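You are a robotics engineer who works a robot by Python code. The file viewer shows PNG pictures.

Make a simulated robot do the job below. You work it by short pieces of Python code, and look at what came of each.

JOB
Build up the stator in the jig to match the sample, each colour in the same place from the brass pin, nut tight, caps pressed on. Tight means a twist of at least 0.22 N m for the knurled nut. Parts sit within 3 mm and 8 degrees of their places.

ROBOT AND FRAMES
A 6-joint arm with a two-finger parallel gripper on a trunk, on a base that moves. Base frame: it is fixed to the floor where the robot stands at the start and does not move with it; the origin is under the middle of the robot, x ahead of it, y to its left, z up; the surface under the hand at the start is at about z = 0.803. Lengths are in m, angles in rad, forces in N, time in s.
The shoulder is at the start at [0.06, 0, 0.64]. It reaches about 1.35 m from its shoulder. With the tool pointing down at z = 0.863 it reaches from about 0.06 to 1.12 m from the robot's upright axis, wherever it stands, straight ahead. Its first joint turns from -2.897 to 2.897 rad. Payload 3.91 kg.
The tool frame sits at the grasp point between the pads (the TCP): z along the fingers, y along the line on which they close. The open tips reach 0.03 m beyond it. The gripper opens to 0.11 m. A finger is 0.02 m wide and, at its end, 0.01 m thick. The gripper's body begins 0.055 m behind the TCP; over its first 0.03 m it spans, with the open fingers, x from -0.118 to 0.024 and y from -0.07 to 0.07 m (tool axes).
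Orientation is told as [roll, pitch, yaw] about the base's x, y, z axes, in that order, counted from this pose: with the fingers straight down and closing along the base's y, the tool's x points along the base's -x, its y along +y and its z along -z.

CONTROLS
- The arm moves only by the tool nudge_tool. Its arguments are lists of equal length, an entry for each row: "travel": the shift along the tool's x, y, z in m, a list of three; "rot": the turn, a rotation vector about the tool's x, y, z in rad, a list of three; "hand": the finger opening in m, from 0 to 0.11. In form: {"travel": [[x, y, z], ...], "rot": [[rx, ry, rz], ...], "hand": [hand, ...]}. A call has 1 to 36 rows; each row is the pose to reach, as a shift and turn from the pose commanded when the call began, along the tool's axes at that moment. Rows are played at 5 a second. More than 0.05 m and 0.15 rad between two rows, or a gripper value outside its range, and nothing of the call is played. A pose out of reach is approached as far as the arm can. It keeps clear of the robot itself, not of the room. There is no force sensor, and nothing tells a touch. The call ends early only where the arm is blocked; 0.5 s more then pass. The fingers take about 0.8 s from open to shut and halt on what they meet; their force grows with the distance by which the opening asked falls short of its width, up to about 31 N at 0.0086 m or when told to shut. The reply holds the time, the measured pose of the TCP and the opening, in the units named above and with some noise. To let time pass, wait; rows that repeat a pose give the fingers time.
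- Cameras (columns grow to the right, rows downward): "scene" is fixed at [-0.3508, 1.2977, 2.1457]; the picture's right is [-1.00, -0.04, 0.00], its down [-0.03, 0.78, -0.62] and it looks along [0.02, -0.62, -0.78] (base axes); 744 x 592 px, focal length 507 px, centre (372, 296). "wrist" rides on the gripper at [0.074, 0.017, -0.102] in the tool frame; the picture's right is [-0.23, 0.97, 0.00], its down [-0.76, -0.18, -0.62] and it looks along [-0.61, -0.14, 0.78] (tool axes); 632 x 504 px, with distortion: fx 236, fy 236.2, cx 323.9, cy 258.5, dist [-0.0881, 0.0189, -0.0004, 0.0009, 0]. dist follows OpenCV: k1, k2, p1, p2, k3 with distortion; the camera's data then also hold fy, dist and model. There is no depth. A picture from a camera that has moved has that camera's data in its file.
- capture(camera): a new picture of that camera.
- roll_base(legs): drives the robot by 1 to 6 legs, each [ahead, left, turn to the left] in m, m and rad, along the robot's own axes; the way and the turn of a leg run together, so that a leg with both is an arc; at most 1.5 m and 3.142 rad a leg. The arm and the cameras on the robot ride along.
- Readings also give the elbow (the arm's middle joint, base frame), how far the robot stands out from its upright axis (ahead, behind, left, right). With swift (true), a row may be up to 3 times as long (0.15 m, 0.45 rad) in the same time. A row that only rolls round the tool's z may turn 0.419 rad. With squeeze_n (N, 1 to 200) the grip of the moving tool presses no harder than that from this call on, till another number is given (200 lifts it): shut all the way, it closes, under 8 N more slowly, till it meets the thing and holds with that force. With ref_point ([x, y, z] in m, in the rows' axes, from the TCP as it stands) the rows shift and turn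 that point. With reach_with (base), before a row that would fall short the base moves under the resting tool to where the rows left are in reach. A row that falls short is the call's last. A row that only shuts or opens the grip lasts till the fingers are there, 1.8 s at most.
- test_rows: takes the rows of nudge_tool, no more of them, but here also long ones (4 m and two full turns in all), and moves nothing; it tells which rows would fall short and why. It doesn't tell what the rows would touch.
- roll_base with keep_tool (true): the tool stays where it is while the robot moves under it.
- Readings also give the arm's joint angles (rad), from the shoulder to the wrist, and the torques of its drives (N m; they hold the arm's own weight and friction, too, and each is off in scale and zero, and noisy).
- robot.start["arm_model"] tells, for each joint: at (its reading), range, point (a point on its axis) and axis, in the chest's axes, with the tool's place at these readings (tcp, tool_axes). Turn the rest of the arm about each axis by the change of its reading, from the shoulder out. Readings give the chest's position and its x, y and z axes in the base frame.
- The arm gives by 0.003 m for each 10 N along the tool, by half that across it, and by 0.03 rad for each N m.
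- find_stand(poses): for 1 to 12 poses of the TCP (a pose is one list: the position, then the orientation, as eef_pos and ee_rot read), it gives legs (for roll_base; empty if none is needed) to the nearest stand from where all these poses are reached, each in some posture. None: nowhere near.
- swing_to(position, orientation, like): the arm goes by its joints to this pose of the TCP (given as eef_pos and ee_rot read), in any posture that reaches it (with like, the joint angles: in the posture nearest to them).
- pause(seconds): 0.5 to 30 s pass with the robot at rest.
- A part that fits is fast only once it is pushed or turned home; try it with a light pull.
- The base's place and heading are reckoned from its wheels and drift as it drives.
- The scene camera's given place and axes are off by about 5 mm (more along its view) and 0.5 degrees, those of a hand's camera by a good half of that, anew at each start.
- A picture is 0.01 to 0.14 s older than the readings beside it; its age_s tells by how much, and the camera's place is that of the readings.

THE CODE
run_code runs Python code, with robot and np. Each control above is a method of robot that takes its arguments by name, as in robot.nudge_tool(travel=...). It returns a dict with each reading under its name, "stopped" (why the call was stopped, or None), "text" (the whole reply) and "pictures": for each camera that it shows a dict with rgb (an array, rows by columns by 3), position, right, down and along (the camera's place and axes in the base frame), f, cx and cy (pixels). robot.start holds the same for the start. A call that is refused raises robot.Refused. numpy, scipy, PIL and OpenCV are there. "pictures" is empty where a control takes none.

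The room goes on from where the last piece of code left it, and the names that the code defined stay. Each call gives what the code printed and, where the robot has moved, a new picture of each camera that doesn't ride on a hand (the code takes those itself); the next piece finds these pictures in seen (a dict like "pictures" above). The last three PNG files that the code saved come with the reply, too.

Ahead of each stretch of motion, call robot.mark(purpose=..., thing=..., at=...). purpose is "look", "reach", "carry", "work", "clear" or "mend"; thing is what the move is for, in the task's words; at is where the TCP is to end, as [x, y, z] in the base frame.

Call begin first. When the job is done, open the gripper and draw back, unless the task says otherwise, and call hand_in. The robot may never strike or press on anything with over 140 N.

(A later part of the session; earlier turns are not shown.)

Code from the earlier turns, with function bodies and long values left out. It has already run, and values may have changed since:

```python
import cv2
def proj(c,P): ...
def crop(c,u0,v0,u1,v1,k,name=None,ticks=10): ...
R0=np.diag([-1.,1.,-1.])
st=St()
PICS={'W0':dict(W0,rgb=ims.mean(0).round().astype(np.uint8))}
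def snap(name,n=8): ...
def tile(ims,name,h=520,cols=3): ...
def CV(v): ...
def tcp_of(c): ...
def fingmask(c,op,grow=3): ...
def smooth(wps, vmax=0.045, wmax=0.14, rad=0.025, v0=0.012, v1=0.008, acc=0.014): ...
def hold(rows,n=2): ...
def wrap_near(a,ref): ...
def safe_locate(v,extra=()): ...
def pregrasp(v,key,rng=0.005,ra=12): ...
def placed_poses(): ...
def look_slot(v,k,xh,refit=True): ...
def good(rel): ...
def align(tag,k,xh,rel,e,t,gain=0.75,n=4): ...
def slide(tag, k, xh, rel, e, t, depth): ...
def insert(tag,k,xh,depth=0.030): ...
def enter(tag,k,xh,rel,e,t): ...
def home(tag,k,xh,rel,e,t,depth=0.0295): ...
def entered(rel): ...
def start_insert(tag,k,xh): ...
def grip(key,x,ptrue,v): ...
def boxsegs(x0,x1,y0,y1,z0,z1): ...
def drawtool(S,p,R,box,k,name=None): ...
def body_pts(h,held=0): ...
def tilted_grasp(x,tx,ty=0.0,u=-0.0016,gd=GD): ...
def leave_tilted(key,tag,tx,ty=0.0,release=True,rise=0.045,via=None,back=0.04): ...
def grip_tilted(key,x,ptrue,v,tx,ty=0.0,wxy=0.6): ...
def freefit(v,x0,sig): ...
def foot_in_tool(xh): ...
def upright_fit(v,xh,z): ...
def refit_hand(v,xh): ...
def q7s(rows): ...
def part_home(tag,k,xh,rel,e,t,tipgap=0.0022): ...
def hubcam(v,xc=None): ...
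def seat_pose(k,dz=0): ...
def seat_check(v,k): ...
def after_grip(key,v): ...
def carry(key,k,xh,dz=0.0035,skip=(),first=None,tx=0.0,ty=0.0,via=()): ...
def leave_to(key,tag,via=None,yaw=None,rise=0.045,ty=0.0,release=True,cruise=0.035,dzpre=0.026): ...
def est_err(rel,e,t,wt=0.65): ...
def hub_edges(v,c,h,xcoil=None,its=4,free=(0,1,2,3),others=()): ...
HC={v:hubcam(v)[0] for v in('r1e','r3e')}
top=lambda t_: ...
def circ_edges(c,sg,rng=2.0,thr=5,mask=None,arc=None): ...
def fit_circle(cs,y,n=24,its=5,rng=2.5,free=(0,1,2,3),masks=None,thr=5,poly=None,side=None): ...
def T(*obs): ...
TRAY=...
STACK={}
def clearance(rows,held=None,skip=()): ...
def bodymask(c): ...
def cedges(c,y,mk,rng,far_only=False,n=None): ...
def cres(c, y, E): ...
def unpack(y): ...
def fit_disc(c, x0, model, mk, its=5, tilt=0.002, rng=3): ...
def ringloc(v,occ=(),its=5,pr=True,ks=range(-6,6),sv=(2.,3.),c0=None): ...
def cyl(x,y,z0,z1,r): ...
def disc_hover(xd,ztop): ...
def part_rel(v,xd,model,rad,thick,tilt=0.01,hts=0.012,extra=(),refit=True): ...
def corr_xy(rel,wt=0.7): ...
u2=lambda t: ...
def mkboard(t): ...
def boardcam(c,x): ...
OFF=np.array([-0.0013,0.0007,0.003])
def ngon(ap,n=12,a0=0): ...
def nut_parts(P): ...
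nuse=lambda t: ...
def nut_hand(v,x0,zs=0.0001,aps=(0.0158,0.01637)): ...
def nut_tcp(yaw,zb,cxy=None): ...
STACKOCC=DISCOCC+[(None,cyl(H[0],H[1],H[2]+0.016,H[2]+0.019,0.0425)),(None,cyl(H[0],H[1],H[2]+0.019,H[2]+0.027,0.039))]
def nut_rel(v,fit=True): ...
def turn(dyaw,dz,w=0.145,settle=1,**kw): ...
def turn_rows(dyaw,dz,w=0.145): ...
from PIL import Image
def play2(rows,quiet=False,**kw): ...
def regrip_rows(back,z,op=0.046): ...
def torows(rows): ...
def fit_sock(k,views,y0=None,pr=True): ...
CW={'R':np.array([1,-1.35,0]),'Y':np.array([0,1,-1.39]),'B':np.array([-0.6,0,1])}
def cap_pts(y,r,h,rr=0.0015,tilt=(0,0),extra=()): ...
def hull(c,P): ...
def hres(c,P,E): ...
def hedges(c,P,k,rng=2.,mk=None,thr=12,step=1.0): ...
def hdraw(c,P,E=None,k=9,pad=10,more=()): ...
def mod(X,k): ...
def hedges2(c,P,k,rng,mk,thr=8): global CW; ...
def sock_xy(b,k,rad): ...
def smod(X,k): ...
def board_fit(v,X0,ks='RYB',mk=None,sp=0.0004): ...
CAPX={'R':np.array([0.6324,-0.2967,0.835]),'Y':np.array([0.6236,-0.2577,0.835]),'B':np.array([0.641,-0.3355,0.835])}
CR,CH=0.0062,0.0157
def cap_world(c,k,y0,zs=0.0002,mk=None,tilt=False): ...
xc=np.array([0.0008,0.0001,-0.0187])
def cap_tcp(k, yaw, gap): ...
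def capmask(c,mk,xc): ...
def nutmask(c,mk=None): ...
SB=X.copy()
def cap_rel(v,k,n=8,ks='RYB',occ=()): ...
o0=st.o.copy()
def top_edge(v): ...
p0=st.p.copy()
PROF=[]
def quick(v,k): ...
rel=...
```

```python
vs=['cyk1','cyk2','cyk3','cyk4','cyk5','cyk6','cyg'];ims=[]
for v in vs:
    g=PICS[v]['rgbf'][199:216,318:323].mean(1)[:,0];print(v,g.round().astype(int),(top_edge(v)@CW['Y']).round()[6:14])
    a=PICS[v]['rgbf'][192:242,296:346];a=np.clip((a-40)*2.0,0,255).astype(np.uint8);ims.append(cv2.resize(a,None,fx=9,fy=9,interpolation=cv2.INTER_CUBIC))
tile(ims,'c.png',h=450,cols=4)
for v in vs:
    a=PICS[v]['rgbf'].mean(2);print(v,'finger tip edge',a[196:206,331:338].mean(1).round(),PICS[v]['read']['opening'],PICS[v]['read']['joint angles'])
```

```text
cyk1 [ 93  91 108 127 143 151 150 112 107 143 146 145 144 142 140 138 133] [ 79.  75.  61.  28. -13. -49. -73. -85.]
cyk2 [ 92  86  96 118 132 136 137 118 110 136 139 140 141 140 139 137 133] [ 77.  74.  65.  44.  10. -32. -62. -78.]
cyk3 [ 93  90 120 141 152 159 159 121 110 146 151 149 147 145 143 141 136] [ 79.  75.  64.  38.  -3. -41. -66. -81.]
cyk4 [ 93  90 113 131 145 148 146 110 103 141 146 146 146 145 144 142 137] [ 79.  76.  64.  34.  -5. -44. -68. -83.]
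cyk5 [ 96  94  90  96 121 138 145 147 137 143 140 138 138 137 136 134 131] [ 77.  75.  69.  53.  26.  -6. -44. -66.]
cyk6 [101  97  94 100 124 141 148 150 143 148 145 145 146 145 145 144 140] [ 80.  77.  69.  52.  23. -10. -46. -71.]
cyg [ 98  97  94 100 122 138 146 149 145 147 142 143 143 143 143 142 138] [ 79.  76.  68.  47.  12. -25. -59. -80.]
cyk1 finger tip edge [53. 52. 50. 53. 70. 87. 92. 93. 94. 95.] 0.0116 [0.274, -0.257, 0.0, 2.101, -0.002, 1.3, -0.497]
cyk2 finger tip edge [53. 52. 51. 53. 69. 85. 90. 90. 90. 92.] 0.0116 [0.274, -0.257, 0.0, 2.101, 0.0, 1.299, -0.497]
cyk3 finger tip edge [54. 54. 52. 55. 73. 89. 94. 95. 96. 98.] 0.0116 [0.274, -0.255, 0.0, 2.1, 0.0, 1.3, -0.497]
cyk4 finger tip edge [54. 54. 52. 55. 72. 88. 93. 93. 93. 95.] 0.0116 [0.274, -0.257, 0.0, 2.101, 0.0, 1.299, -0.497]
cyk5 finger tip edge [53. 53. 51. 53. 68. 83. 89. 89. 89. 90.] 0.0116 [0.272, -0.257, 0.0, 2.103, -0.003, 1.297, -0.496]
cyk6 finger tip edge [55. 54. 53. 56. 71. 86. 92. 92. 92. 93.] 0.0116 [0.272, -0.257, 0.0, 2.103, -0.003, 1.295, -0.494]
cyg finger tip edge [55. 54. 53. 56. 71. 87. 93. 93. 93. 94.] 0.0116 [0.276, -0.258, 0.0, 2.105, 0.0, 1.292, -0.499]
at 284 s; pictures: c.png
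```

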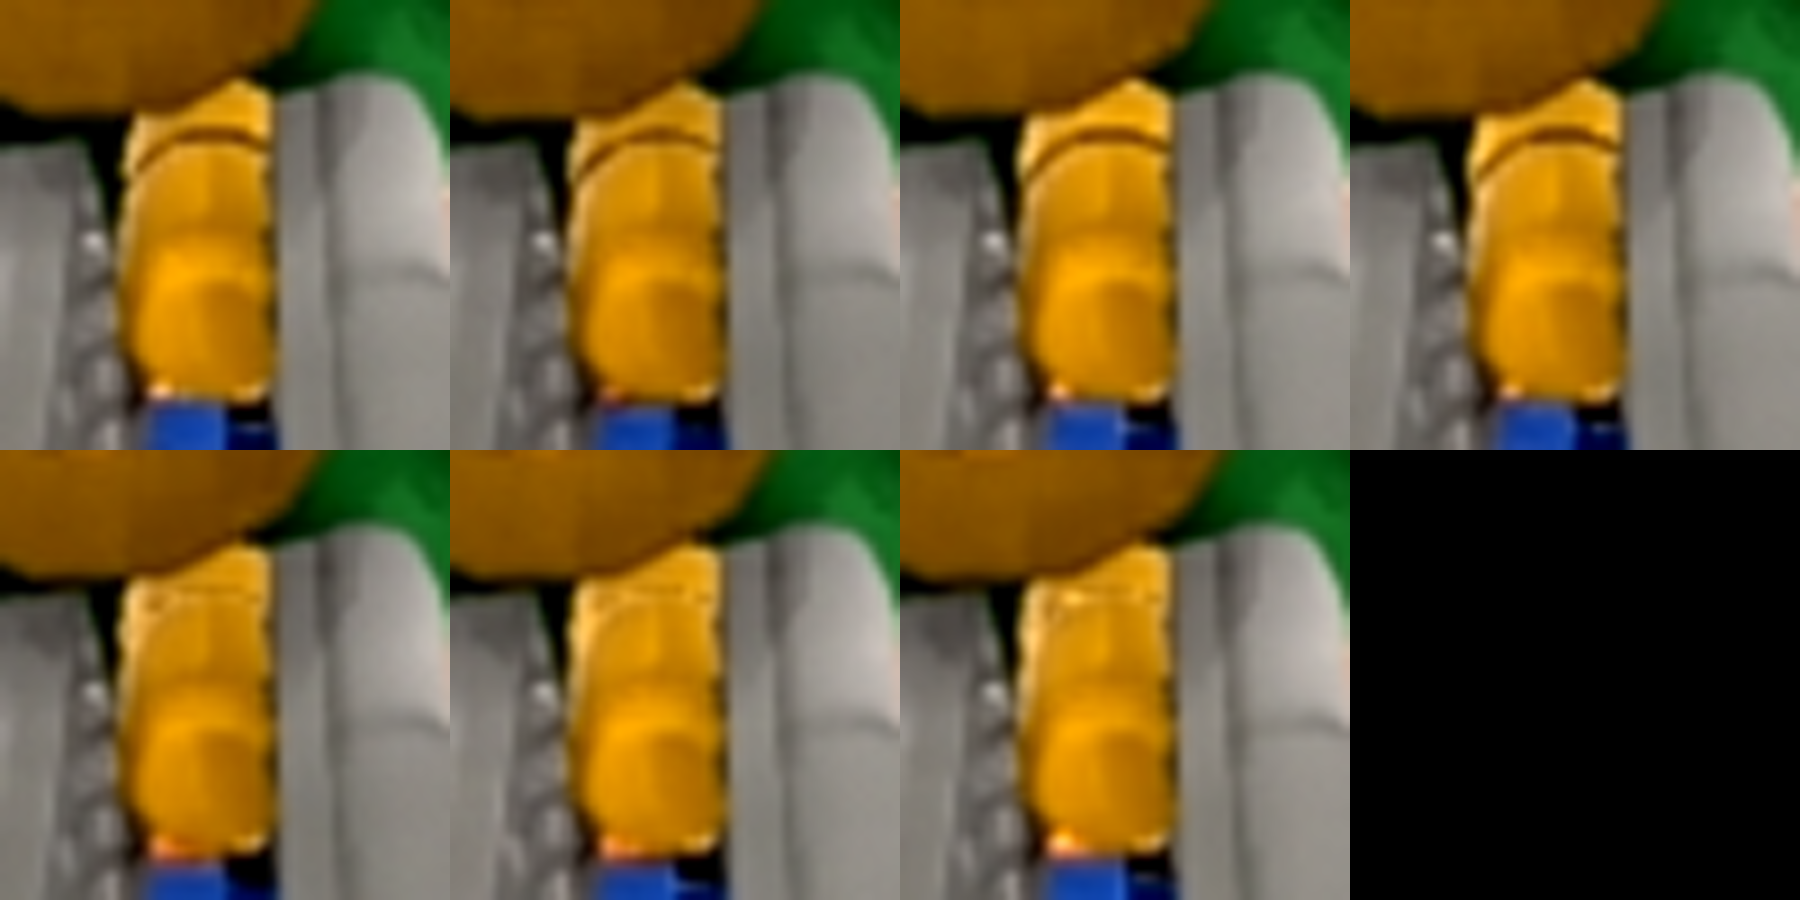

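```python
robot.mark(purpose='work',thing='yellow cap',at=(cap_tcp('Y',0.22,0)+OFF).round(4).tolist())
p0=st.p.copy()
r=play2([(np.r_[p0[:2],z],o0,0.0) for z in [0.9090,0.9112,0.9122,0.9122]],quiet=True)
rel,t=quick('cyl0','Y')
if t[3]>-23.4 and rel[2]<0.0003:
    r=play2([(st.p+[0,0,0.0006],o0,0.0)],quiet=True);rel,t=quick('cyl1','Y')
for v in ['cyl0','cyl1']:
    if v in PICS: print(v,PICS[v]['rgbf'][199:216,318:323].mean(1)[:,0].round().astype(int))
```

```text
cyl0 cmd z 0.9122 rel [-0.5  -0.15 -0.25] true-cmd [-1.27  0.42  3.42] [1.51, -6.38, -2.29, -20.11, 0.68, -0.42, 0.13]
cyl1 cmd z 0.9128 rel [-0.49 -0.15 -0.26] true-cmd [-1.28  0.42  2.81] [2.18, -6.19, -2.24, -21.8, 0.22, -0.17, 0.17]
cyl0 [ 95  93  90  98 118 135 141 145 138 143 139 138 138 137 137 135 131]
cyl1 [100  96  93 100 121 139 145 148 142 148 145 144 144 144 143 141 137]
at 285 s; pictures: scene
```

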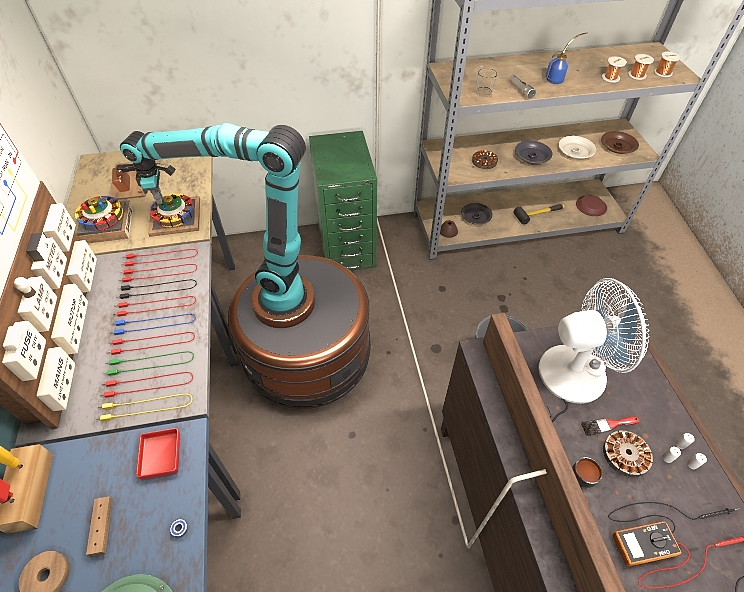

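```python
r=play2([(st.p+[0,0,0.0007],o0,0.0)]*2,quiet=True);rel,t=quick('cyl2','Y')
print(PICS['cyl2']['rgbf'][199:216,318:323].mean(1)[:,0].round().astype(int))
```

```text
cyl2 cmd z 0.9135 rel [-0.46 -0.11 -0.27] true-cmd [-1.21  0.39  2.1 ] [3.12, -8.83, -2.57, -23.53, -0.17, -0.46, 0.14]
[ 97  94  90  97 121 138 145 147 138 144 140 140 139 139 138 137 133]
at 286 s; pictures: scene
```

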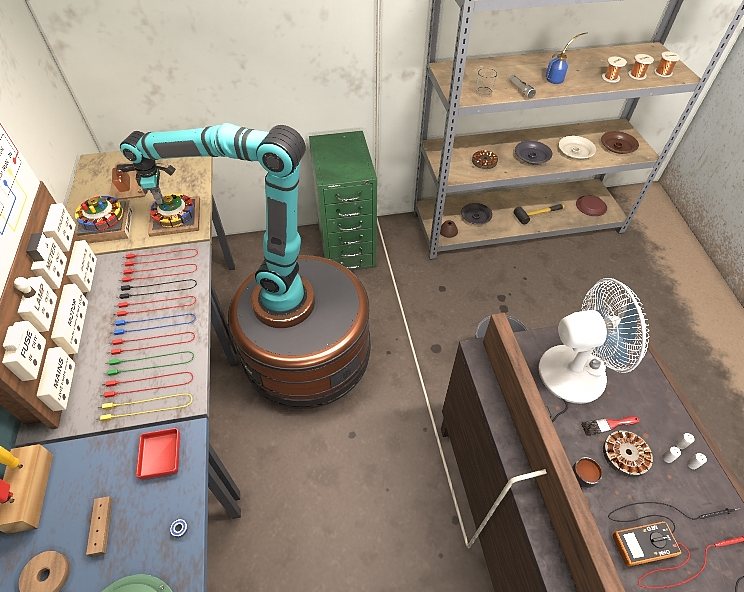

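```python
def capobs(k): s=sock_xy(SB,k,SB[3]);STACK['cap'+k]=(s[0],s[1],0.0065,0.8975);STACKOCC.append((None,cyl(s[0],s[1],0.873,0.8985,0.0075)))
capobs('Y')
CAPX['R']=np.array([0.6327,-0.2965,0.835]);CAPX['B']=np.array([0.6412,-0.3354,0.835])
YAW={'R':SB[2]-np.radians(60+11),'B':SB[2]+np.radians(60+11)}
def leave_rows(k,op=0.021):
    pc=st.p+[0,0,-0.0007];_s=(st.p,st.h);st.p,st.h=pc,op;y0=st.o[0];t=CAPX[k][:2]-OFF[:2]
    rows=smooth([(pc+[0,0,0.024],y0,op),(pc+[0.25*(t[0]-pc[0]),0.25*(t[1]-pc[1]),0.035],y0+0.2*(YAW[k]-y0),0.024),(np.r_[t,0.915],YAW[k],0.028),(np.r_[t,0.869],YAW[k],0.028)],v0=0.006,v1=0.005,vmax=0.036,rad=0.015)
    cl=clearance(rows,skip=('stud',));st.p,st.h=_s
    return [(pc,st.o.copy(),0.0),(pc,st.o.copy(),op)],rows,cl
a,rows,cl=leave_rows('R');print(len(rows),cl,q7s(rows)[[0,-1]],YAW)
for p,o,h in rows: print(p.round(4),o[0].round(2),round(h,3))
```

```text
13 {'board': (0.0077, 0), 'nut': (0.0056, 0), 'capY': (0.005, 1), 'rcap': (0.0075, 12)} [-0.49314387  0.54021104] {'R': np.float64(-1.0179734087992571), 'B': np.float64(1.4603941290326907)}
[ 0.4795 -0.1175  0.9253] 0.22 0.021
[ 0.4912 -0.1311  0.9401] 0.15 0.022
[ 0.5123 -0.1556  0.9459] 0.01 0.024
[ 0.5297 -0.176   0.9445] -0.13 0.024
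[ 0.5457 -0.1945  0.94  ] -0.26 0.025
[ 0.5616 -0.213   0.9355] -0.4 0.026
[ 0.5775 -0.2315  0.931 ] -0.54 0.026
[ 0.5935 -0.2501  0.9265] -0.67 0.027
[ 0.6094 -0.2686  0.922 ] -0.81 0.027
[ 0.6253 -0.2871  0.9174] -0.94 0.028
[ 0.634  -0.2972  0.8973] -1.02 0.028
[ 0.634  -0.2972  0.8785] -1.02 0.028
[ 0.634  -0.2972  0.869 ] -1.02 0.028
at 286 s; pictures: none, as the robot has not moved
```

```python
def leave_rows(k,op=0.021):
    pc=st.p+[0,0,-0.0007];_s=(st.p,st.h);y0=st.o[0];t=CAPX[k][:2]-OFF[:2];o=st.o.copy()
    r0=[(pc+[0,0,z],o,op) for z in(0.004,0.011,0.020)];st.p,st.h=r0[-1][0],op
    rows=r0+smooth([(pc+[0,0,0.034],y0,op),(np.r_[t,0.925],YAW[k],0.028),(np.r_[t,0.869],YAW[k],0.028)],v0=0.011,v1=0.005,vmax=0.036,rad=0.02)
    st.p=pc;cl=clearance(rows,skip=('stud',));st.p,st.h=_s
    return [(pc,o,0.0),(pc,o,op)],rows,cl
a,rows,cl=leave_rows('R');print(len(rows),cl)
robot.mark(purpose='clear',thing='yellow cap',at=(st.p+OFF+[0,0,0.02]).round(4).tolist())
r=play2(a)
robot.mark(purpose='reach',thing='red cap',at=[0.6327,-0.2965,0.853])
r=play2(hold(rows,2))
def cap_look(v,k):
    snap(v,8);safe_locate(v,['r1a','r1b','na','da','cya']);c=CV(v);p,R=tcp_of(c)
    y,r_,im=cap_world(c,k,CAPX[k],mk=fingmask(c,PICS[v]['read']['opening'],3))
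    print(k,y.round(4),round(r_*1e3,2),'vs map',((y-CAPX[k])*1e3).round(2),'from tcp',((y-p)*1e3).round(2),'in hand',(R0@R.T@(y-p)*1e3).round(2),'true-cmd',((p-st.p)*1e3).round(2))
    tile([im,crop(c,220,120,420,320,4)],'c.png',h=700,cols=2);return y-p,R0@R.T@(y-p),p-st.p
d,xh,off=cap_look('cra','R')
```

```text
16 {'board': (0.0056, 0), 'nut': (0.0056, 0), 'capY': (0.0071, 2), 'rcap': (0.0075, 15)}
t 286.3 cmd [ 0.4795 -0.1175  0.9128] [0.22 0.   0.  ] err mm [-1.5 -0.6  2.6] rot [-0.    -0.004  0.003] open 0.0202 q7 -0.501 stopped None [1.9, -6.66, -2.35, -22.27, -0.15, -0.44, 0.19]
t 290.6 cmd [ 0.634  -0.2972  0.869 ] [-1.018  0.     0.   ] err mm [-0.9 -0.9 -0.6] rot [ 0.001 -0.003  0.003] open 0.0289 q7 0.538 stopped None [1.91, -27.76, -2.47, -22.48, -0.2, -0.31, 0.2]
cra n 412 dv [-0.18  2.1   0.84  2.61  0.76 -1.88] +- [0.11 0.08 0.08 0.49 0.38 0.23] res 0.057
R [ 0.6327 -0.2965  0.835 ] 6.0 vs map [-0.03  0.02 -0.01] from tcp [-3.000e-02  8.300e-01 -3.458e+01] in hand [ -0.74   0.37 -34.58] true-cmd [-1.3  -0.11  0.57]
at 291 s; pictures: scene, c.png
```

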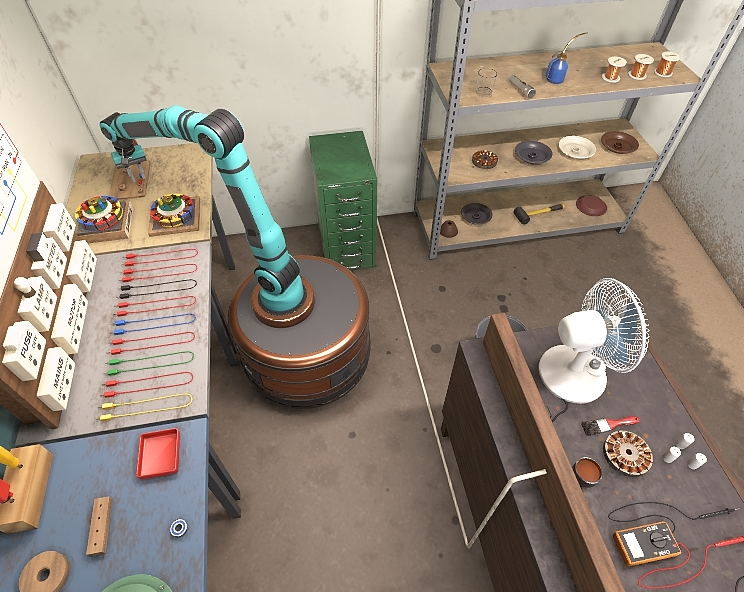

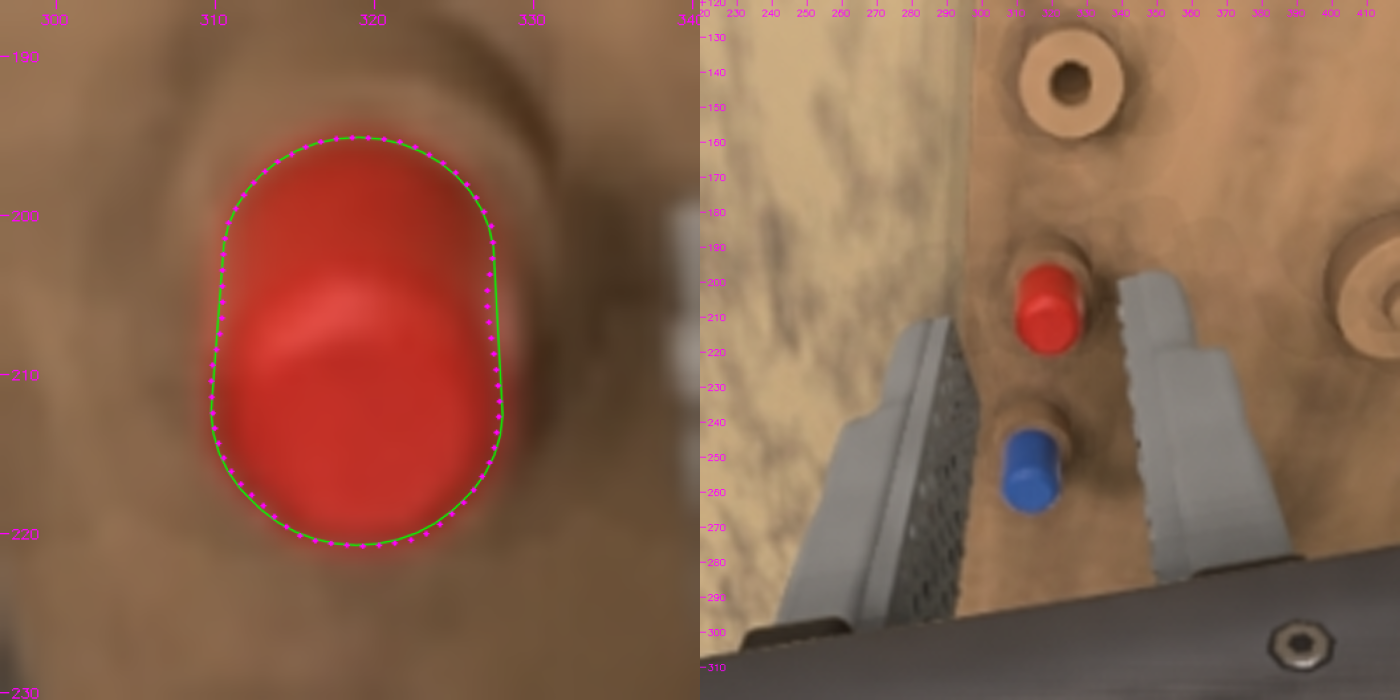

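```python
def grip_cap(d,z=0.8508):
    pg=np.r_[st.p[:2]+0.6*d[:2],z]
    rows=hold(smooth([(pg,st.o[0],0.024)],v0=0.005,v1=0.003,vmax=0.007),1);rows+=[(pg,st.o.copy(),0.0)]*2
    return play2(rows)
r=grip_cap(d)
d,xh,off=cap_look('crb','R')
```

```text
t 292.3 cmd [ 0.634  -0.2967  0.8508] [-1.018  0.     0.   ] err mm [-0.1 -0.2  0.5] rot [0.001 0.001 0.001] open 0.0115 q7 0.539 stopped None [2.16, -28.84, -2.39, -21.62, -0.21, -0.45, 0.21]
crb n 321 dv [ 0.75  2.32  1.15  1.37  0.39 -1.4 ] +- [0.12 0.1  0.12 0.67 0.55 0.31] res 0.065
R [ 0.6332 -0.2958  0.835 ] 6.07 vs map [ 0.54  0.71 -0.01] from tcp [ -0.08   0.3  -17.88] in hand [ -0.25   0.09 -17.88] true-cmd [-0.66  0.61  2.07]
at 292 s; pictures: scene, c.png
```

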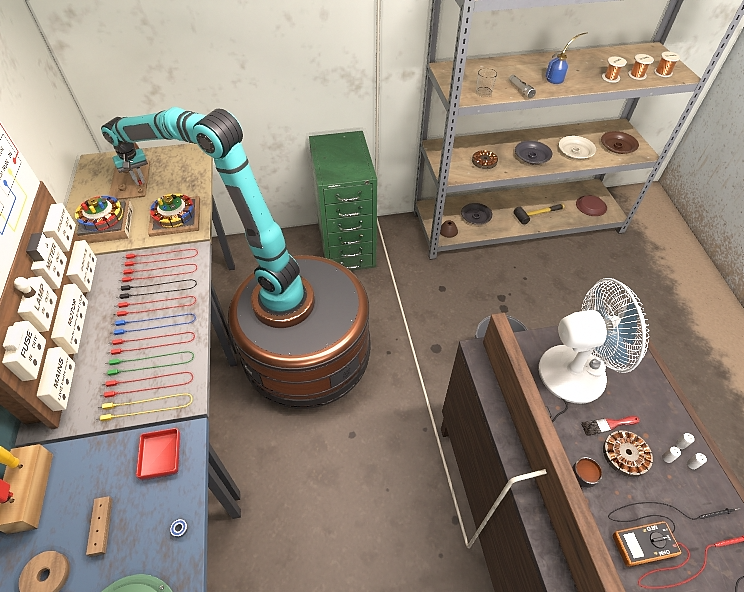

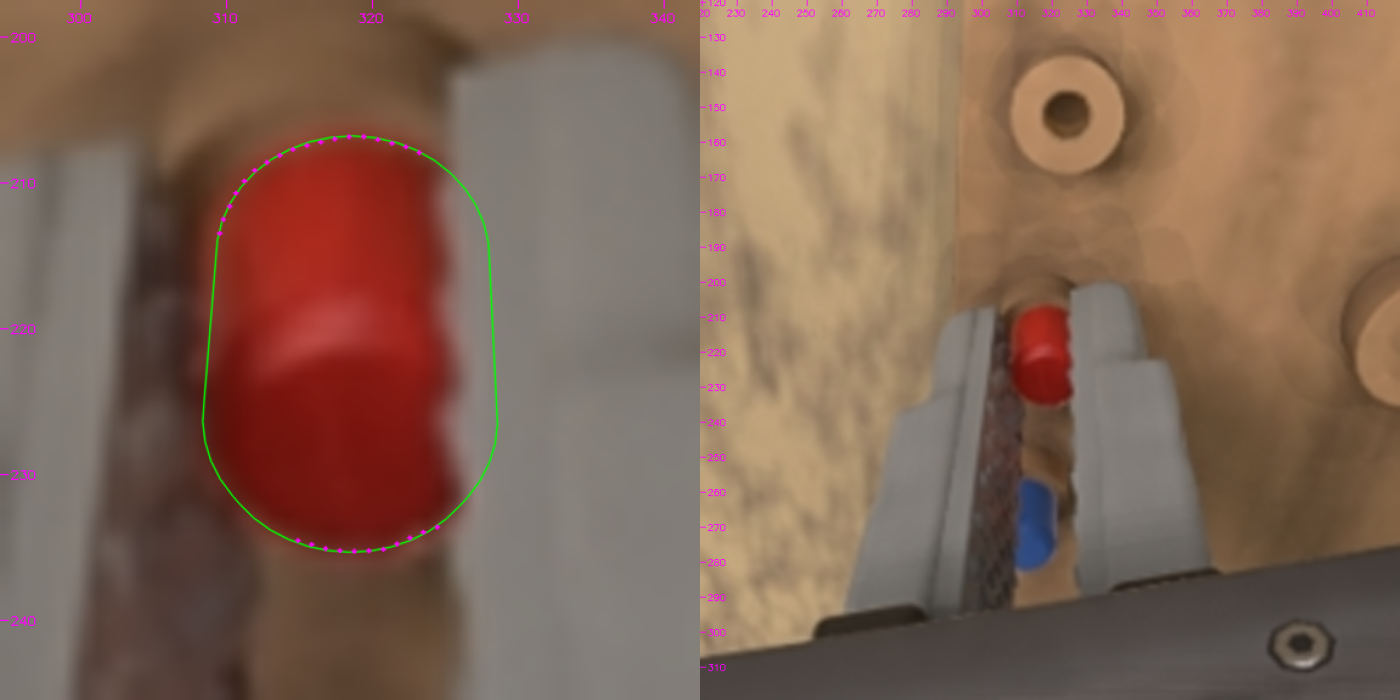

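```python
xc=np.array([-0.0002,0.0001,-0.0179]);TRAY.pop('rcap',None)
def carry_cap(k):
    yw=YAW[k];ph=cap_tcp(k,yw,0.0115)
    rows=smooth([(st.p+[0,0,0.013],yw,0.0)],v0=0.003,v1=0.012,vmax=0.012)
    _p=st.p;st.p=rows[-1][0]
    rows+=smooth([(np.r_[st.p[:2],0.93],yw,0.0),(np.r_[ph[:2],0.955],yw,0.0)],v0=0.014,v1=0.006,vmax=0.036,rad=0.03);st.p=_p
    rows[-1]=(np.r_[ph[:2],0.951],rows[-1][1],0.0)
    rows+=[(np.r_[ph[:2],ph[2]+z],rows[-1][1],0.0) for z in(0.018,0.009,0.003,0)]
    return rows,clearance(rows,held=(0.0065,0.041,0.012),skip=('stud',))
rows,cl=carry_cap('R');print(len(rows),cl)
assert min(v[0] for v in cl.values())>0.002
robot.mark(purpose='carry',thing='red cap',at=(cap_tcp('R',YAW['R'],0)+OFF).round(4).tolist())
r=play2(hold(rows,2))
def occmask(c,mk):
    for kk in 'RYB':
        if 'cap'+kk in STACK:
            s=sock_xy(SB,kk,SB[3]);cv2.fillConvexPoly(mk,cv2.convexHull(proj(c,cyl(s[0],s[1],0.881,0.8985,0.0075)).round().astype(np.int32)),0)
    return mk
_nm=nutmask
def nutmask(c,mk=None): return occmask(c,_nm(c,mk))
rel,im=cap_rel('crc','R',ks='RB')
tile([crop(HC['crc'],220,90,420,290,5),im],'c.png',h=900,cols=2)
```

```text
16 {'nut': (0.0041, 14), 'capY': (0.0068, 15), 'board': (0.0044, 15)}
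t 296.0 cmd [ 0.4711 -0.1483  0.9236] [-1.018  0.     0.   ] err mm [0.4 1.4 3.6] rot [0.001 0.001 0.001] open 0.0115 q7 0.674 stopped None [2.26, -7.58, -2.37, -22.34, -0.29, -0.39, 0.19]
crc ring dv [ 0.02  1.73  0.7  -1.36  0.88 -1.94] 1289 0.4
crc board centre-H [-0.63  0.03] angle 12.63 {'R': 13, 'B': 82}
  cap underside from socket top [ 0.9   0.86 12.85] (map [ 0.79  0.72 12.85] ) true-cmd [-0.5   1.43  4.35] [2.26, -7.58, -2.37, -22.34, -0.29, -0.39, 0.19]
at 296 s; pictures: scene, c.png
```

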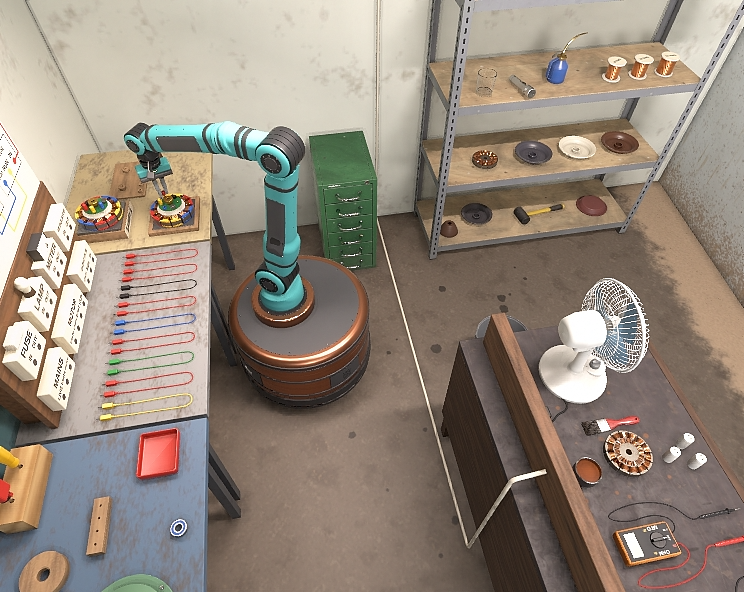

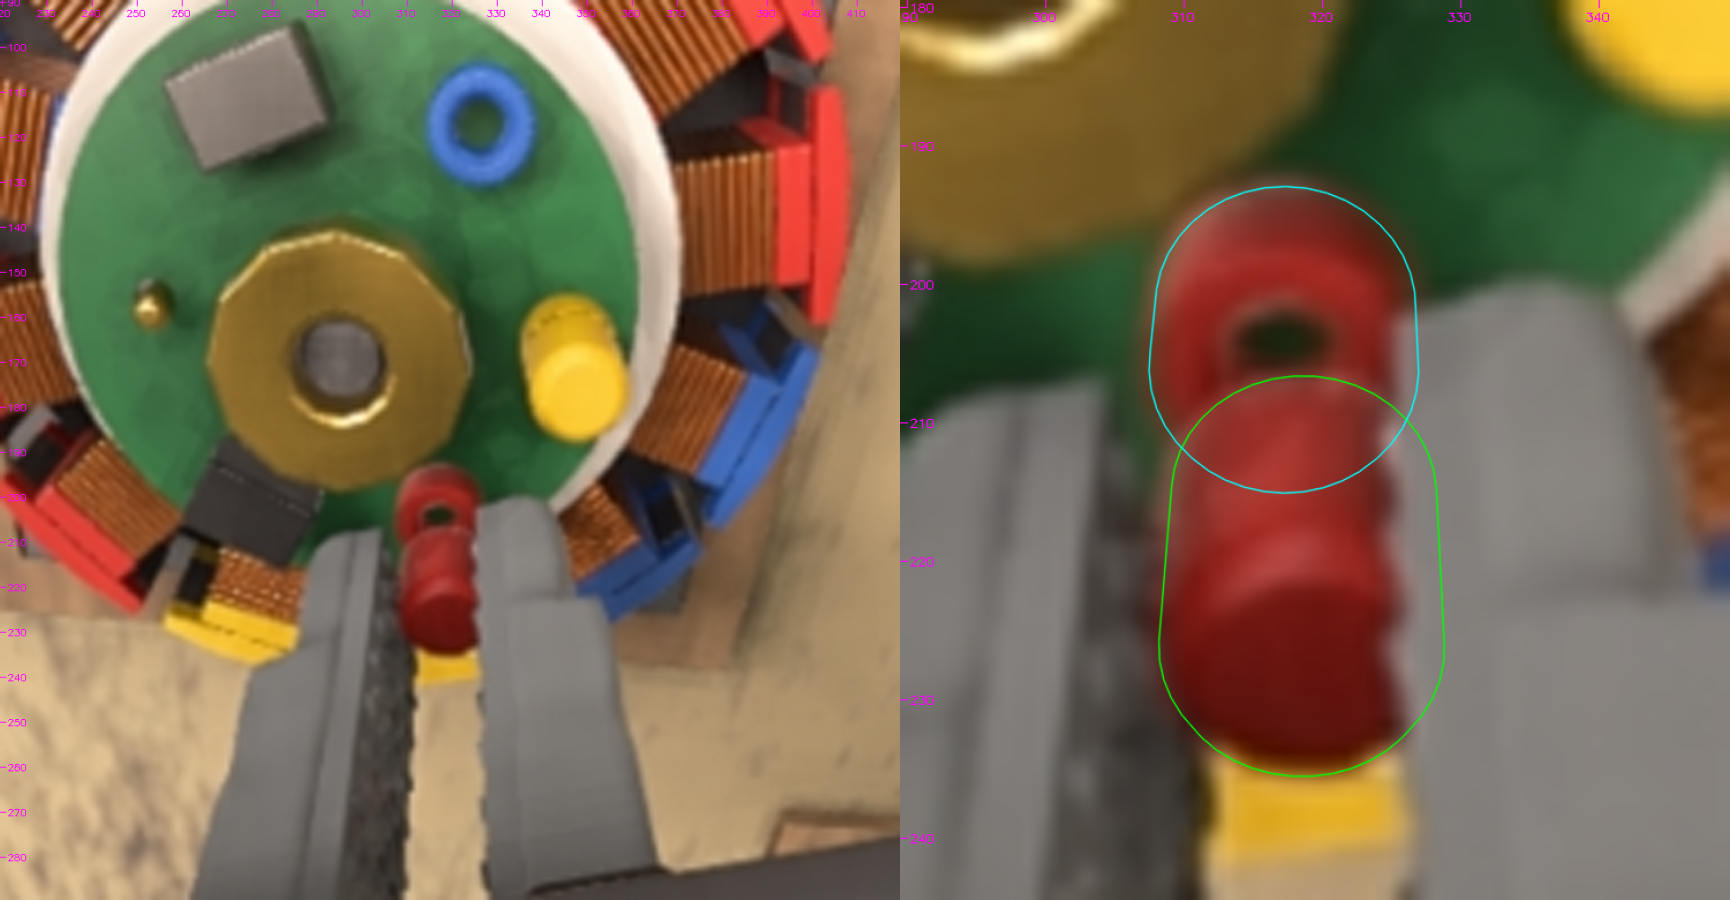

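```python
p0=st.p.copy();o0=st.o.copy()
r=play2([(p0+np.array(d)*1e-3,o0,0.0) for d in [(-0.6,-0.55,-1.2),(-0.6,-0.55,-3),(-0.6,-0.55,-4.8),(-0.6,-0.55,-6),(-0.6,-0.55,-6)]])
rel,im=cap_rel('crd','R',ks='RB');Image.fromarray(im).save('c.png')
```

```text
t 297.1 cmd [ 0.4705 -0.1488  0.9176] [-1.018  0.     0.   ] err mm [-0.2  0.3  2. ] rot [0.001 0.001 0.001] open 0.0115 q7 0.668 stopped None [2.76, -7.48, -2.18, -21.85, -0.25, -0.42, 0.13]
crd ring dv [-0.45  1.63  0.7  -0.37  1.19 -0.53] 1330 0.42
crd board centre-H [-0.61  0.08] angle 12.59 {'R': 11, 'B': 85}
  cap underside from socket top [-0.5  -0.76  6.88] (map [-0.61 -0.87  6.88] ) true-cmd [-1.26  0.41  4.38] [2.76, -7.48, -2.18, -21.85, -0.25, -0.42, 0.13]
at 297 s; pictures: scene, c.png
```

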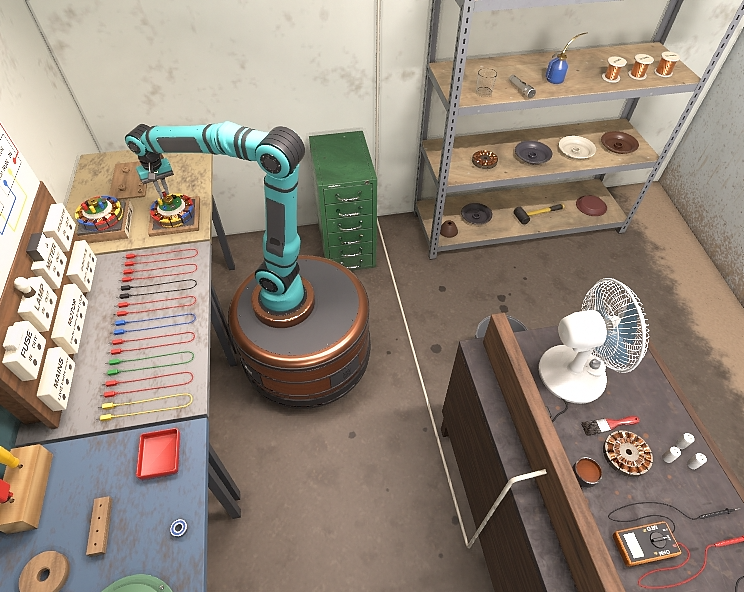

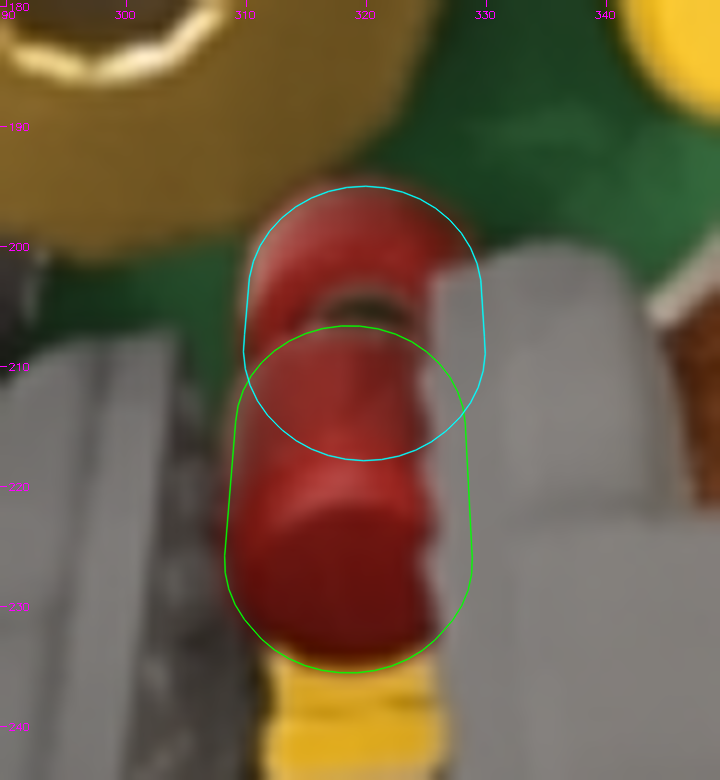

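```python
p0=st.p.copy()
r=play2([(p0+np.array(d)*1e-3,o0,0.0) for d in [(0.5,0.75,-0.6),(0.5,0.75,-1.8),(0.5,0.75,-3.3),(0.5,0.75,-4.6),(0.5,0.75,-4.6)]])
rel,im=cap_rel('cre','R',ks='RB');Image.fromarray(im).save('c.png')
```

```text
t 298.3 cmd [ 0.471  -0.1481  0.913 ] [-1.018  0.     0.   ] err mm [ 0.2 -0.   2.9] rot [0.    0.005 0.001] open 0.0115 q7 0.672 stopped None [1.87, -5.6, -2.41, -22.77, -0.15, -1.15, 0.2]
cre ring dv [ 0.07  0.02  0.12 -1.29  0.55  0.65] 1365 0.45
cre board centre-H [-0.56  0.01] angle 12.69 {'R': 4, 'B': 88}
  cap underside from socket top [0.37 0.52 1.94] (map [0.35 0.38 1.94] ) true-cmd [-0.69  0.88  4.03] [1.87, -5.6, -2.41, -22.77, -0.15, -1.15, 0.2]
at 298 s; pictures: scene, c.png
```

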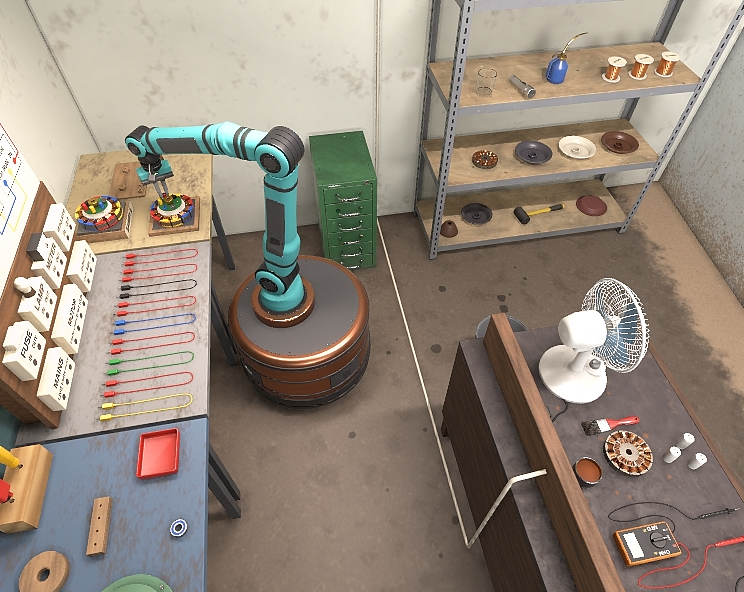

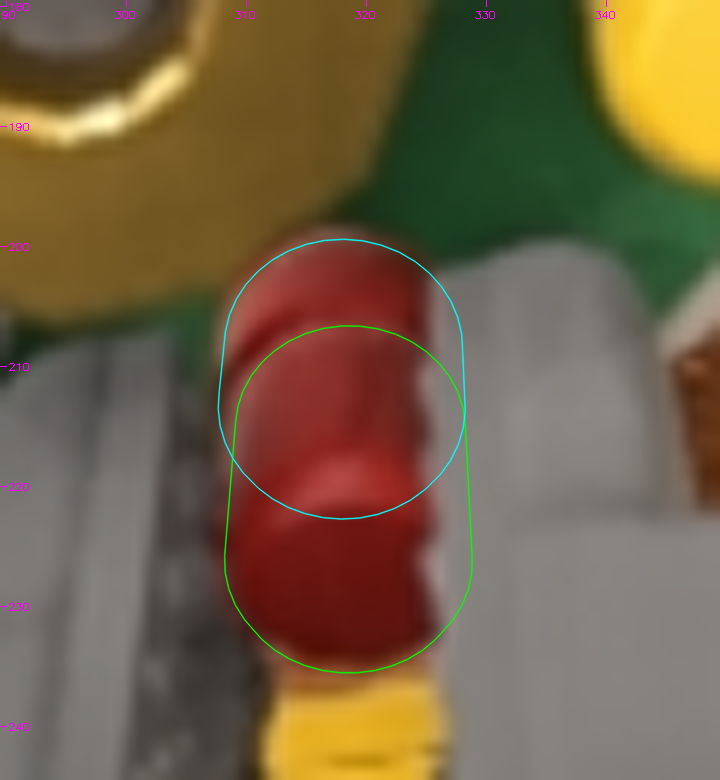

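```python
robot.mark(purpose='work',thing='red cap',at=(cap_tcp('R',YAW['R'],0)+OFF).round(4).tolist())
p0=st.p.copy()
r=play2([(p0+np.array([-0.15,-0.2,d])*1e-3,o0,0.0) for d in [-2,-4,-6,-8,-8]])
rel,im=cap_rel('crf','R',ks='B')
def seam(vs,name='c.png'):
    ims=[]
    for v in vs:
        a=PICS[v]['rgbf'][192:242,296:346];a=np.clip(a*1.6,0,255).astype(np.uint8);ims.append(cv2.resize(a,None,fx=12,fy=12,interpolation=cv2.INTER_CUBIC))
    tile(ims,name,h=600,cols=3)
seam(['cre','crf'])
```

```text
t 299.4 cmd [ 0.4709 -0.1483  0.905 ] [-1.018  0.     0.   ] err mm [-2.3  1.8  9.3] rot [ 0.001 -0.001 -0.002] open 0.0115 q7 0.672 stopped None [2.57, 0.42, -2.2, -13.07, -0.05, -0.88, 0.13]
crf ring dv [-0.53  0.91  0.8  -0.91  1.72 -0.16] 1374 0.43
crf board centre-H [-0.58  0.04] angle 12.72 {'B': 89}
  cap underside from socket top [-0.24  0.59 -0.11] (map [-0.26  0.49 -0.11] ) true-cmd [-1.28  1.23  9.99] [2.57, 0.42, -2.2, -13.07, -0.05, -0.88, 0.13]
at 299 s; pictures: scene, c.png
```

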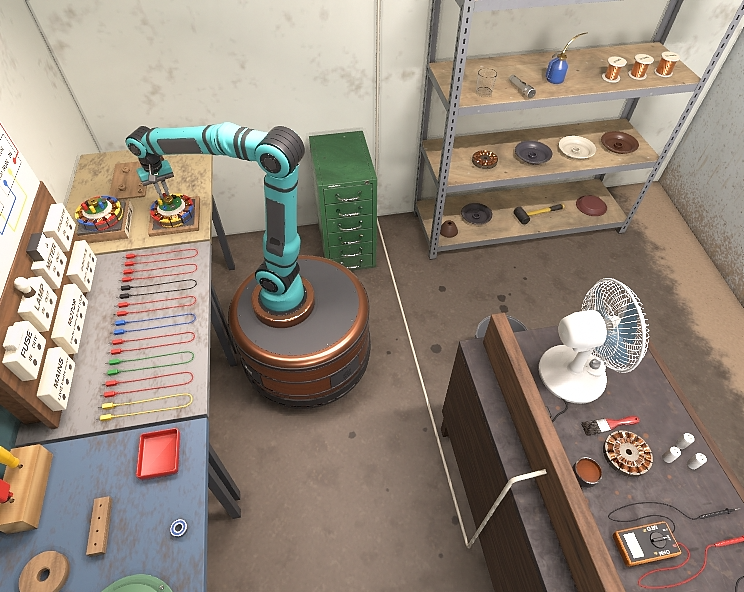

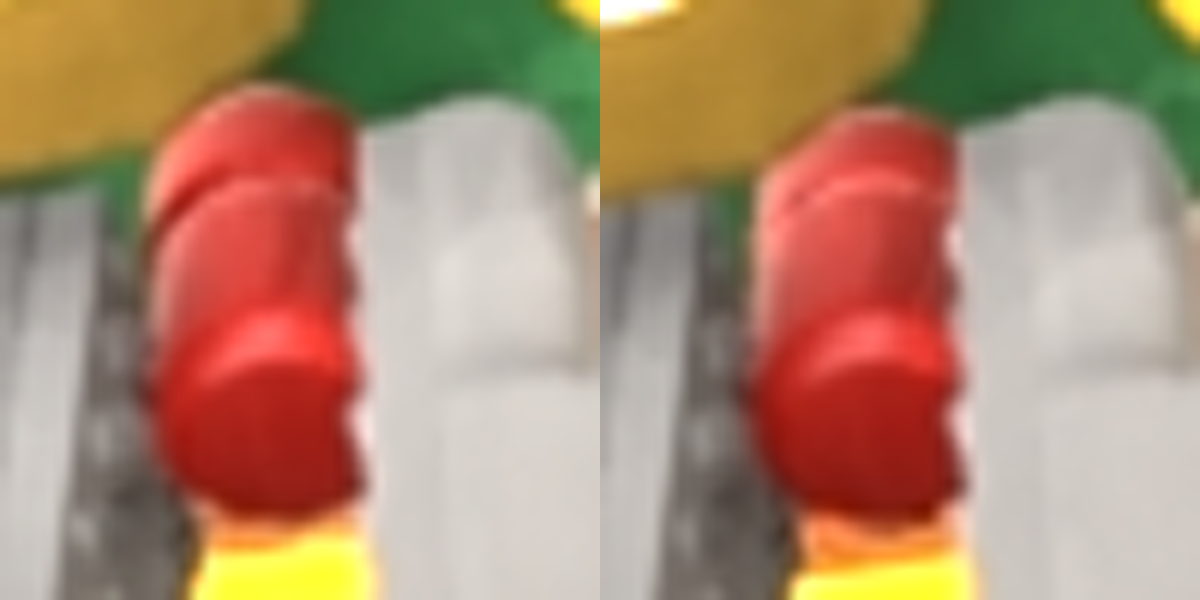

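```python
def light_pull(v,k,ztrue):
    p0=st.p.copy();zt=ztrue-0.0023
    r=play2([(np.r_[p0[:2],zt-d],st.o.copy(),0.0) for d in [0.0045,0.0022,0.001,0.0004,0,0]],quiet=True)
    return quick(v,k)
rel,t=light_pull('crg','R',tcp_of(HC['crf'])[0][2]);seam(['cre','crf','crg'])
```

```text
crg cmd z 0.9127 rel [-0.31  0.46 -0.11] true-cmd [-1.35  1.15  2.29] [3.11, -8.6, -2.22, -23.78, -0.42, -0.52, 0.14]
at 301 s; pictures: scene, c.png
```

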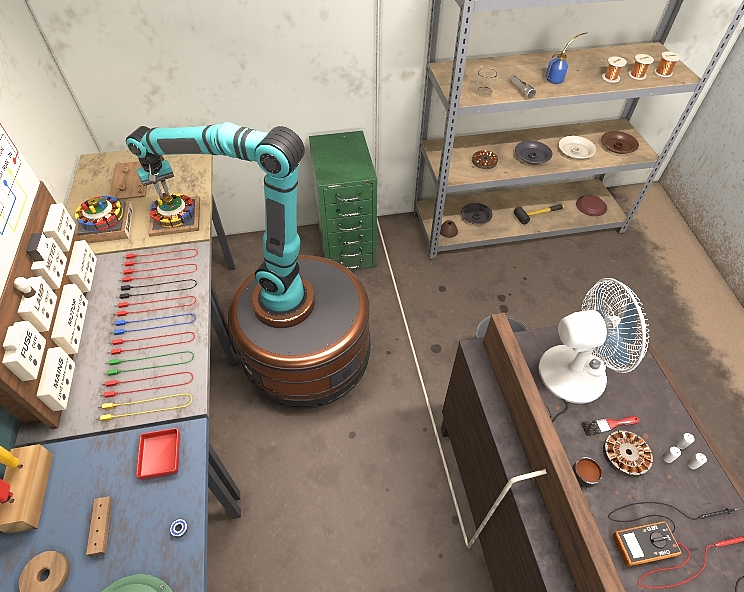

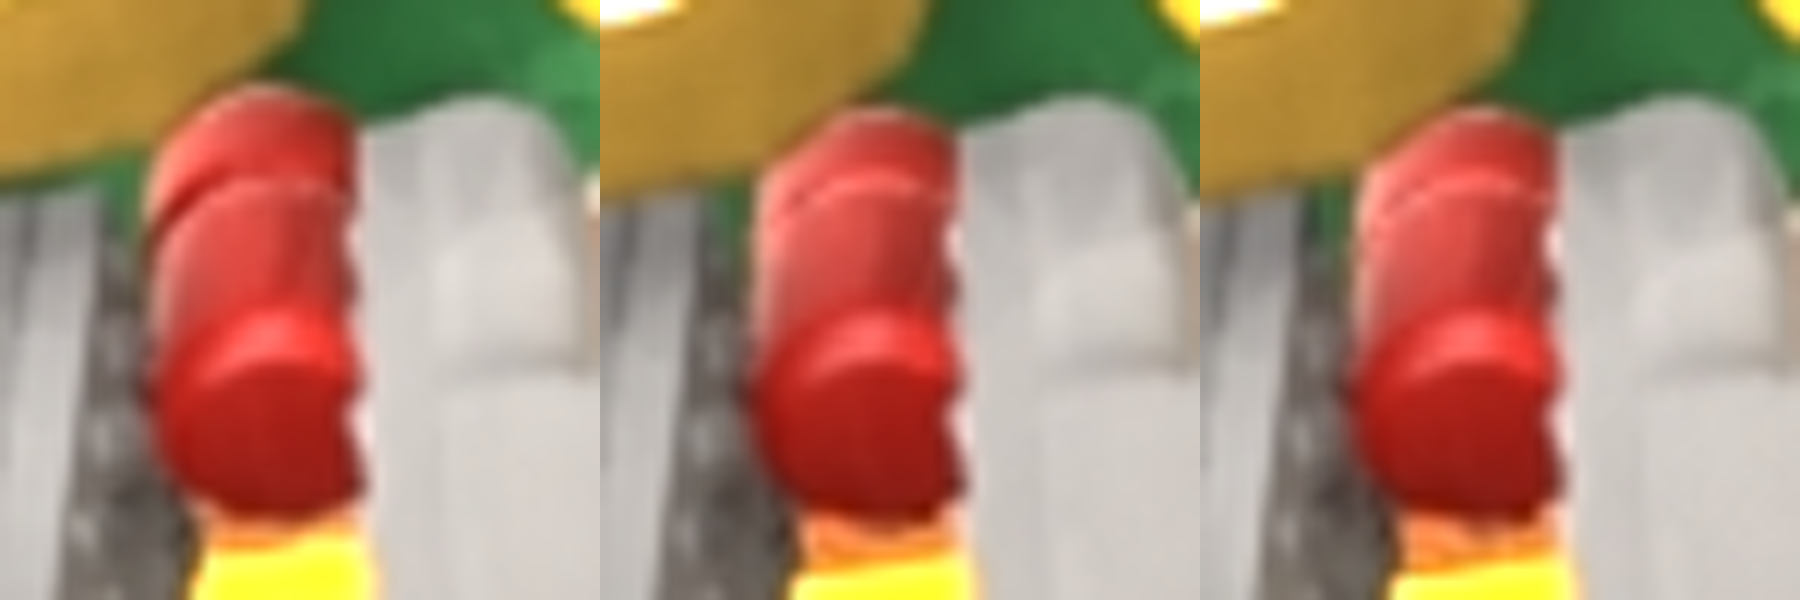

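```python
capobs('R');YAW['B']-=np.pi
a,rows,cl=leave_rows('B',op=0.019);print(len(rows),cl,q7s(rows)[[0,-1]])
assert min(v[0] for v in cl.values())>0.002
robot.mark(purpose='clear',thing='red cap',at=(st.p+OFF+[0,0,0.02]).round(4).tolist())
r=play2(a)
robot.mark(purpose='reach',thing='blue cap',at=[0.6412,-0.3354,0.853])
r=play2(hold(rows,2))
d,xh,off=cap_look('cba','B')
```

```text
14 {'board': (0.0048, 0), 'nut': (0.0044, 2), 'capY': (0.0052, 2), 'capR': (0.007, 0), 'bcap': (0.0076, 13)} [0.67168559 1.15786571]
t 301.4 cmd [ 0.4709 -0.1483  0.912 ] [-1.018  0.     0.   ] err mm [-1.  -0.1  1.2] rot [ 0.005 -0.    -0.   ] open 0.0195 q7 0.668 stopped None [2.05, -7.17, -2.45, -22.54, -0.32, -0.42, 0.17]
t 304.7 cmd [ 0.6425 -0.3361  0.869 ] [-1.681  0.     0.   ] err mm [ 1.4 -1.   1.6] rot [-0.     0.005 -0.001] open 0.0277 q7 1.157 stopped None [1.92, -30.64, -2.05, -21.72, -0.33, -0.34, 0.21]
cba n 366 dv [-0.66  0.36  0.98  2.43  2.49 -1.96] +- [0.08 0.14 0.1  0.6  0.33 0.31] res 0.11
B [ 0.6414 -0.3353  0.835 ] 6.15 vs map [ 0.22  0.09 -0.01] from tcp [ -0.14   1.49 -37.62] in hand [ -1.44  -0.15 -37.62] true-cmd [-0.94 -0.69  3.61]
at 305 s; pictures: scene, c.png
```

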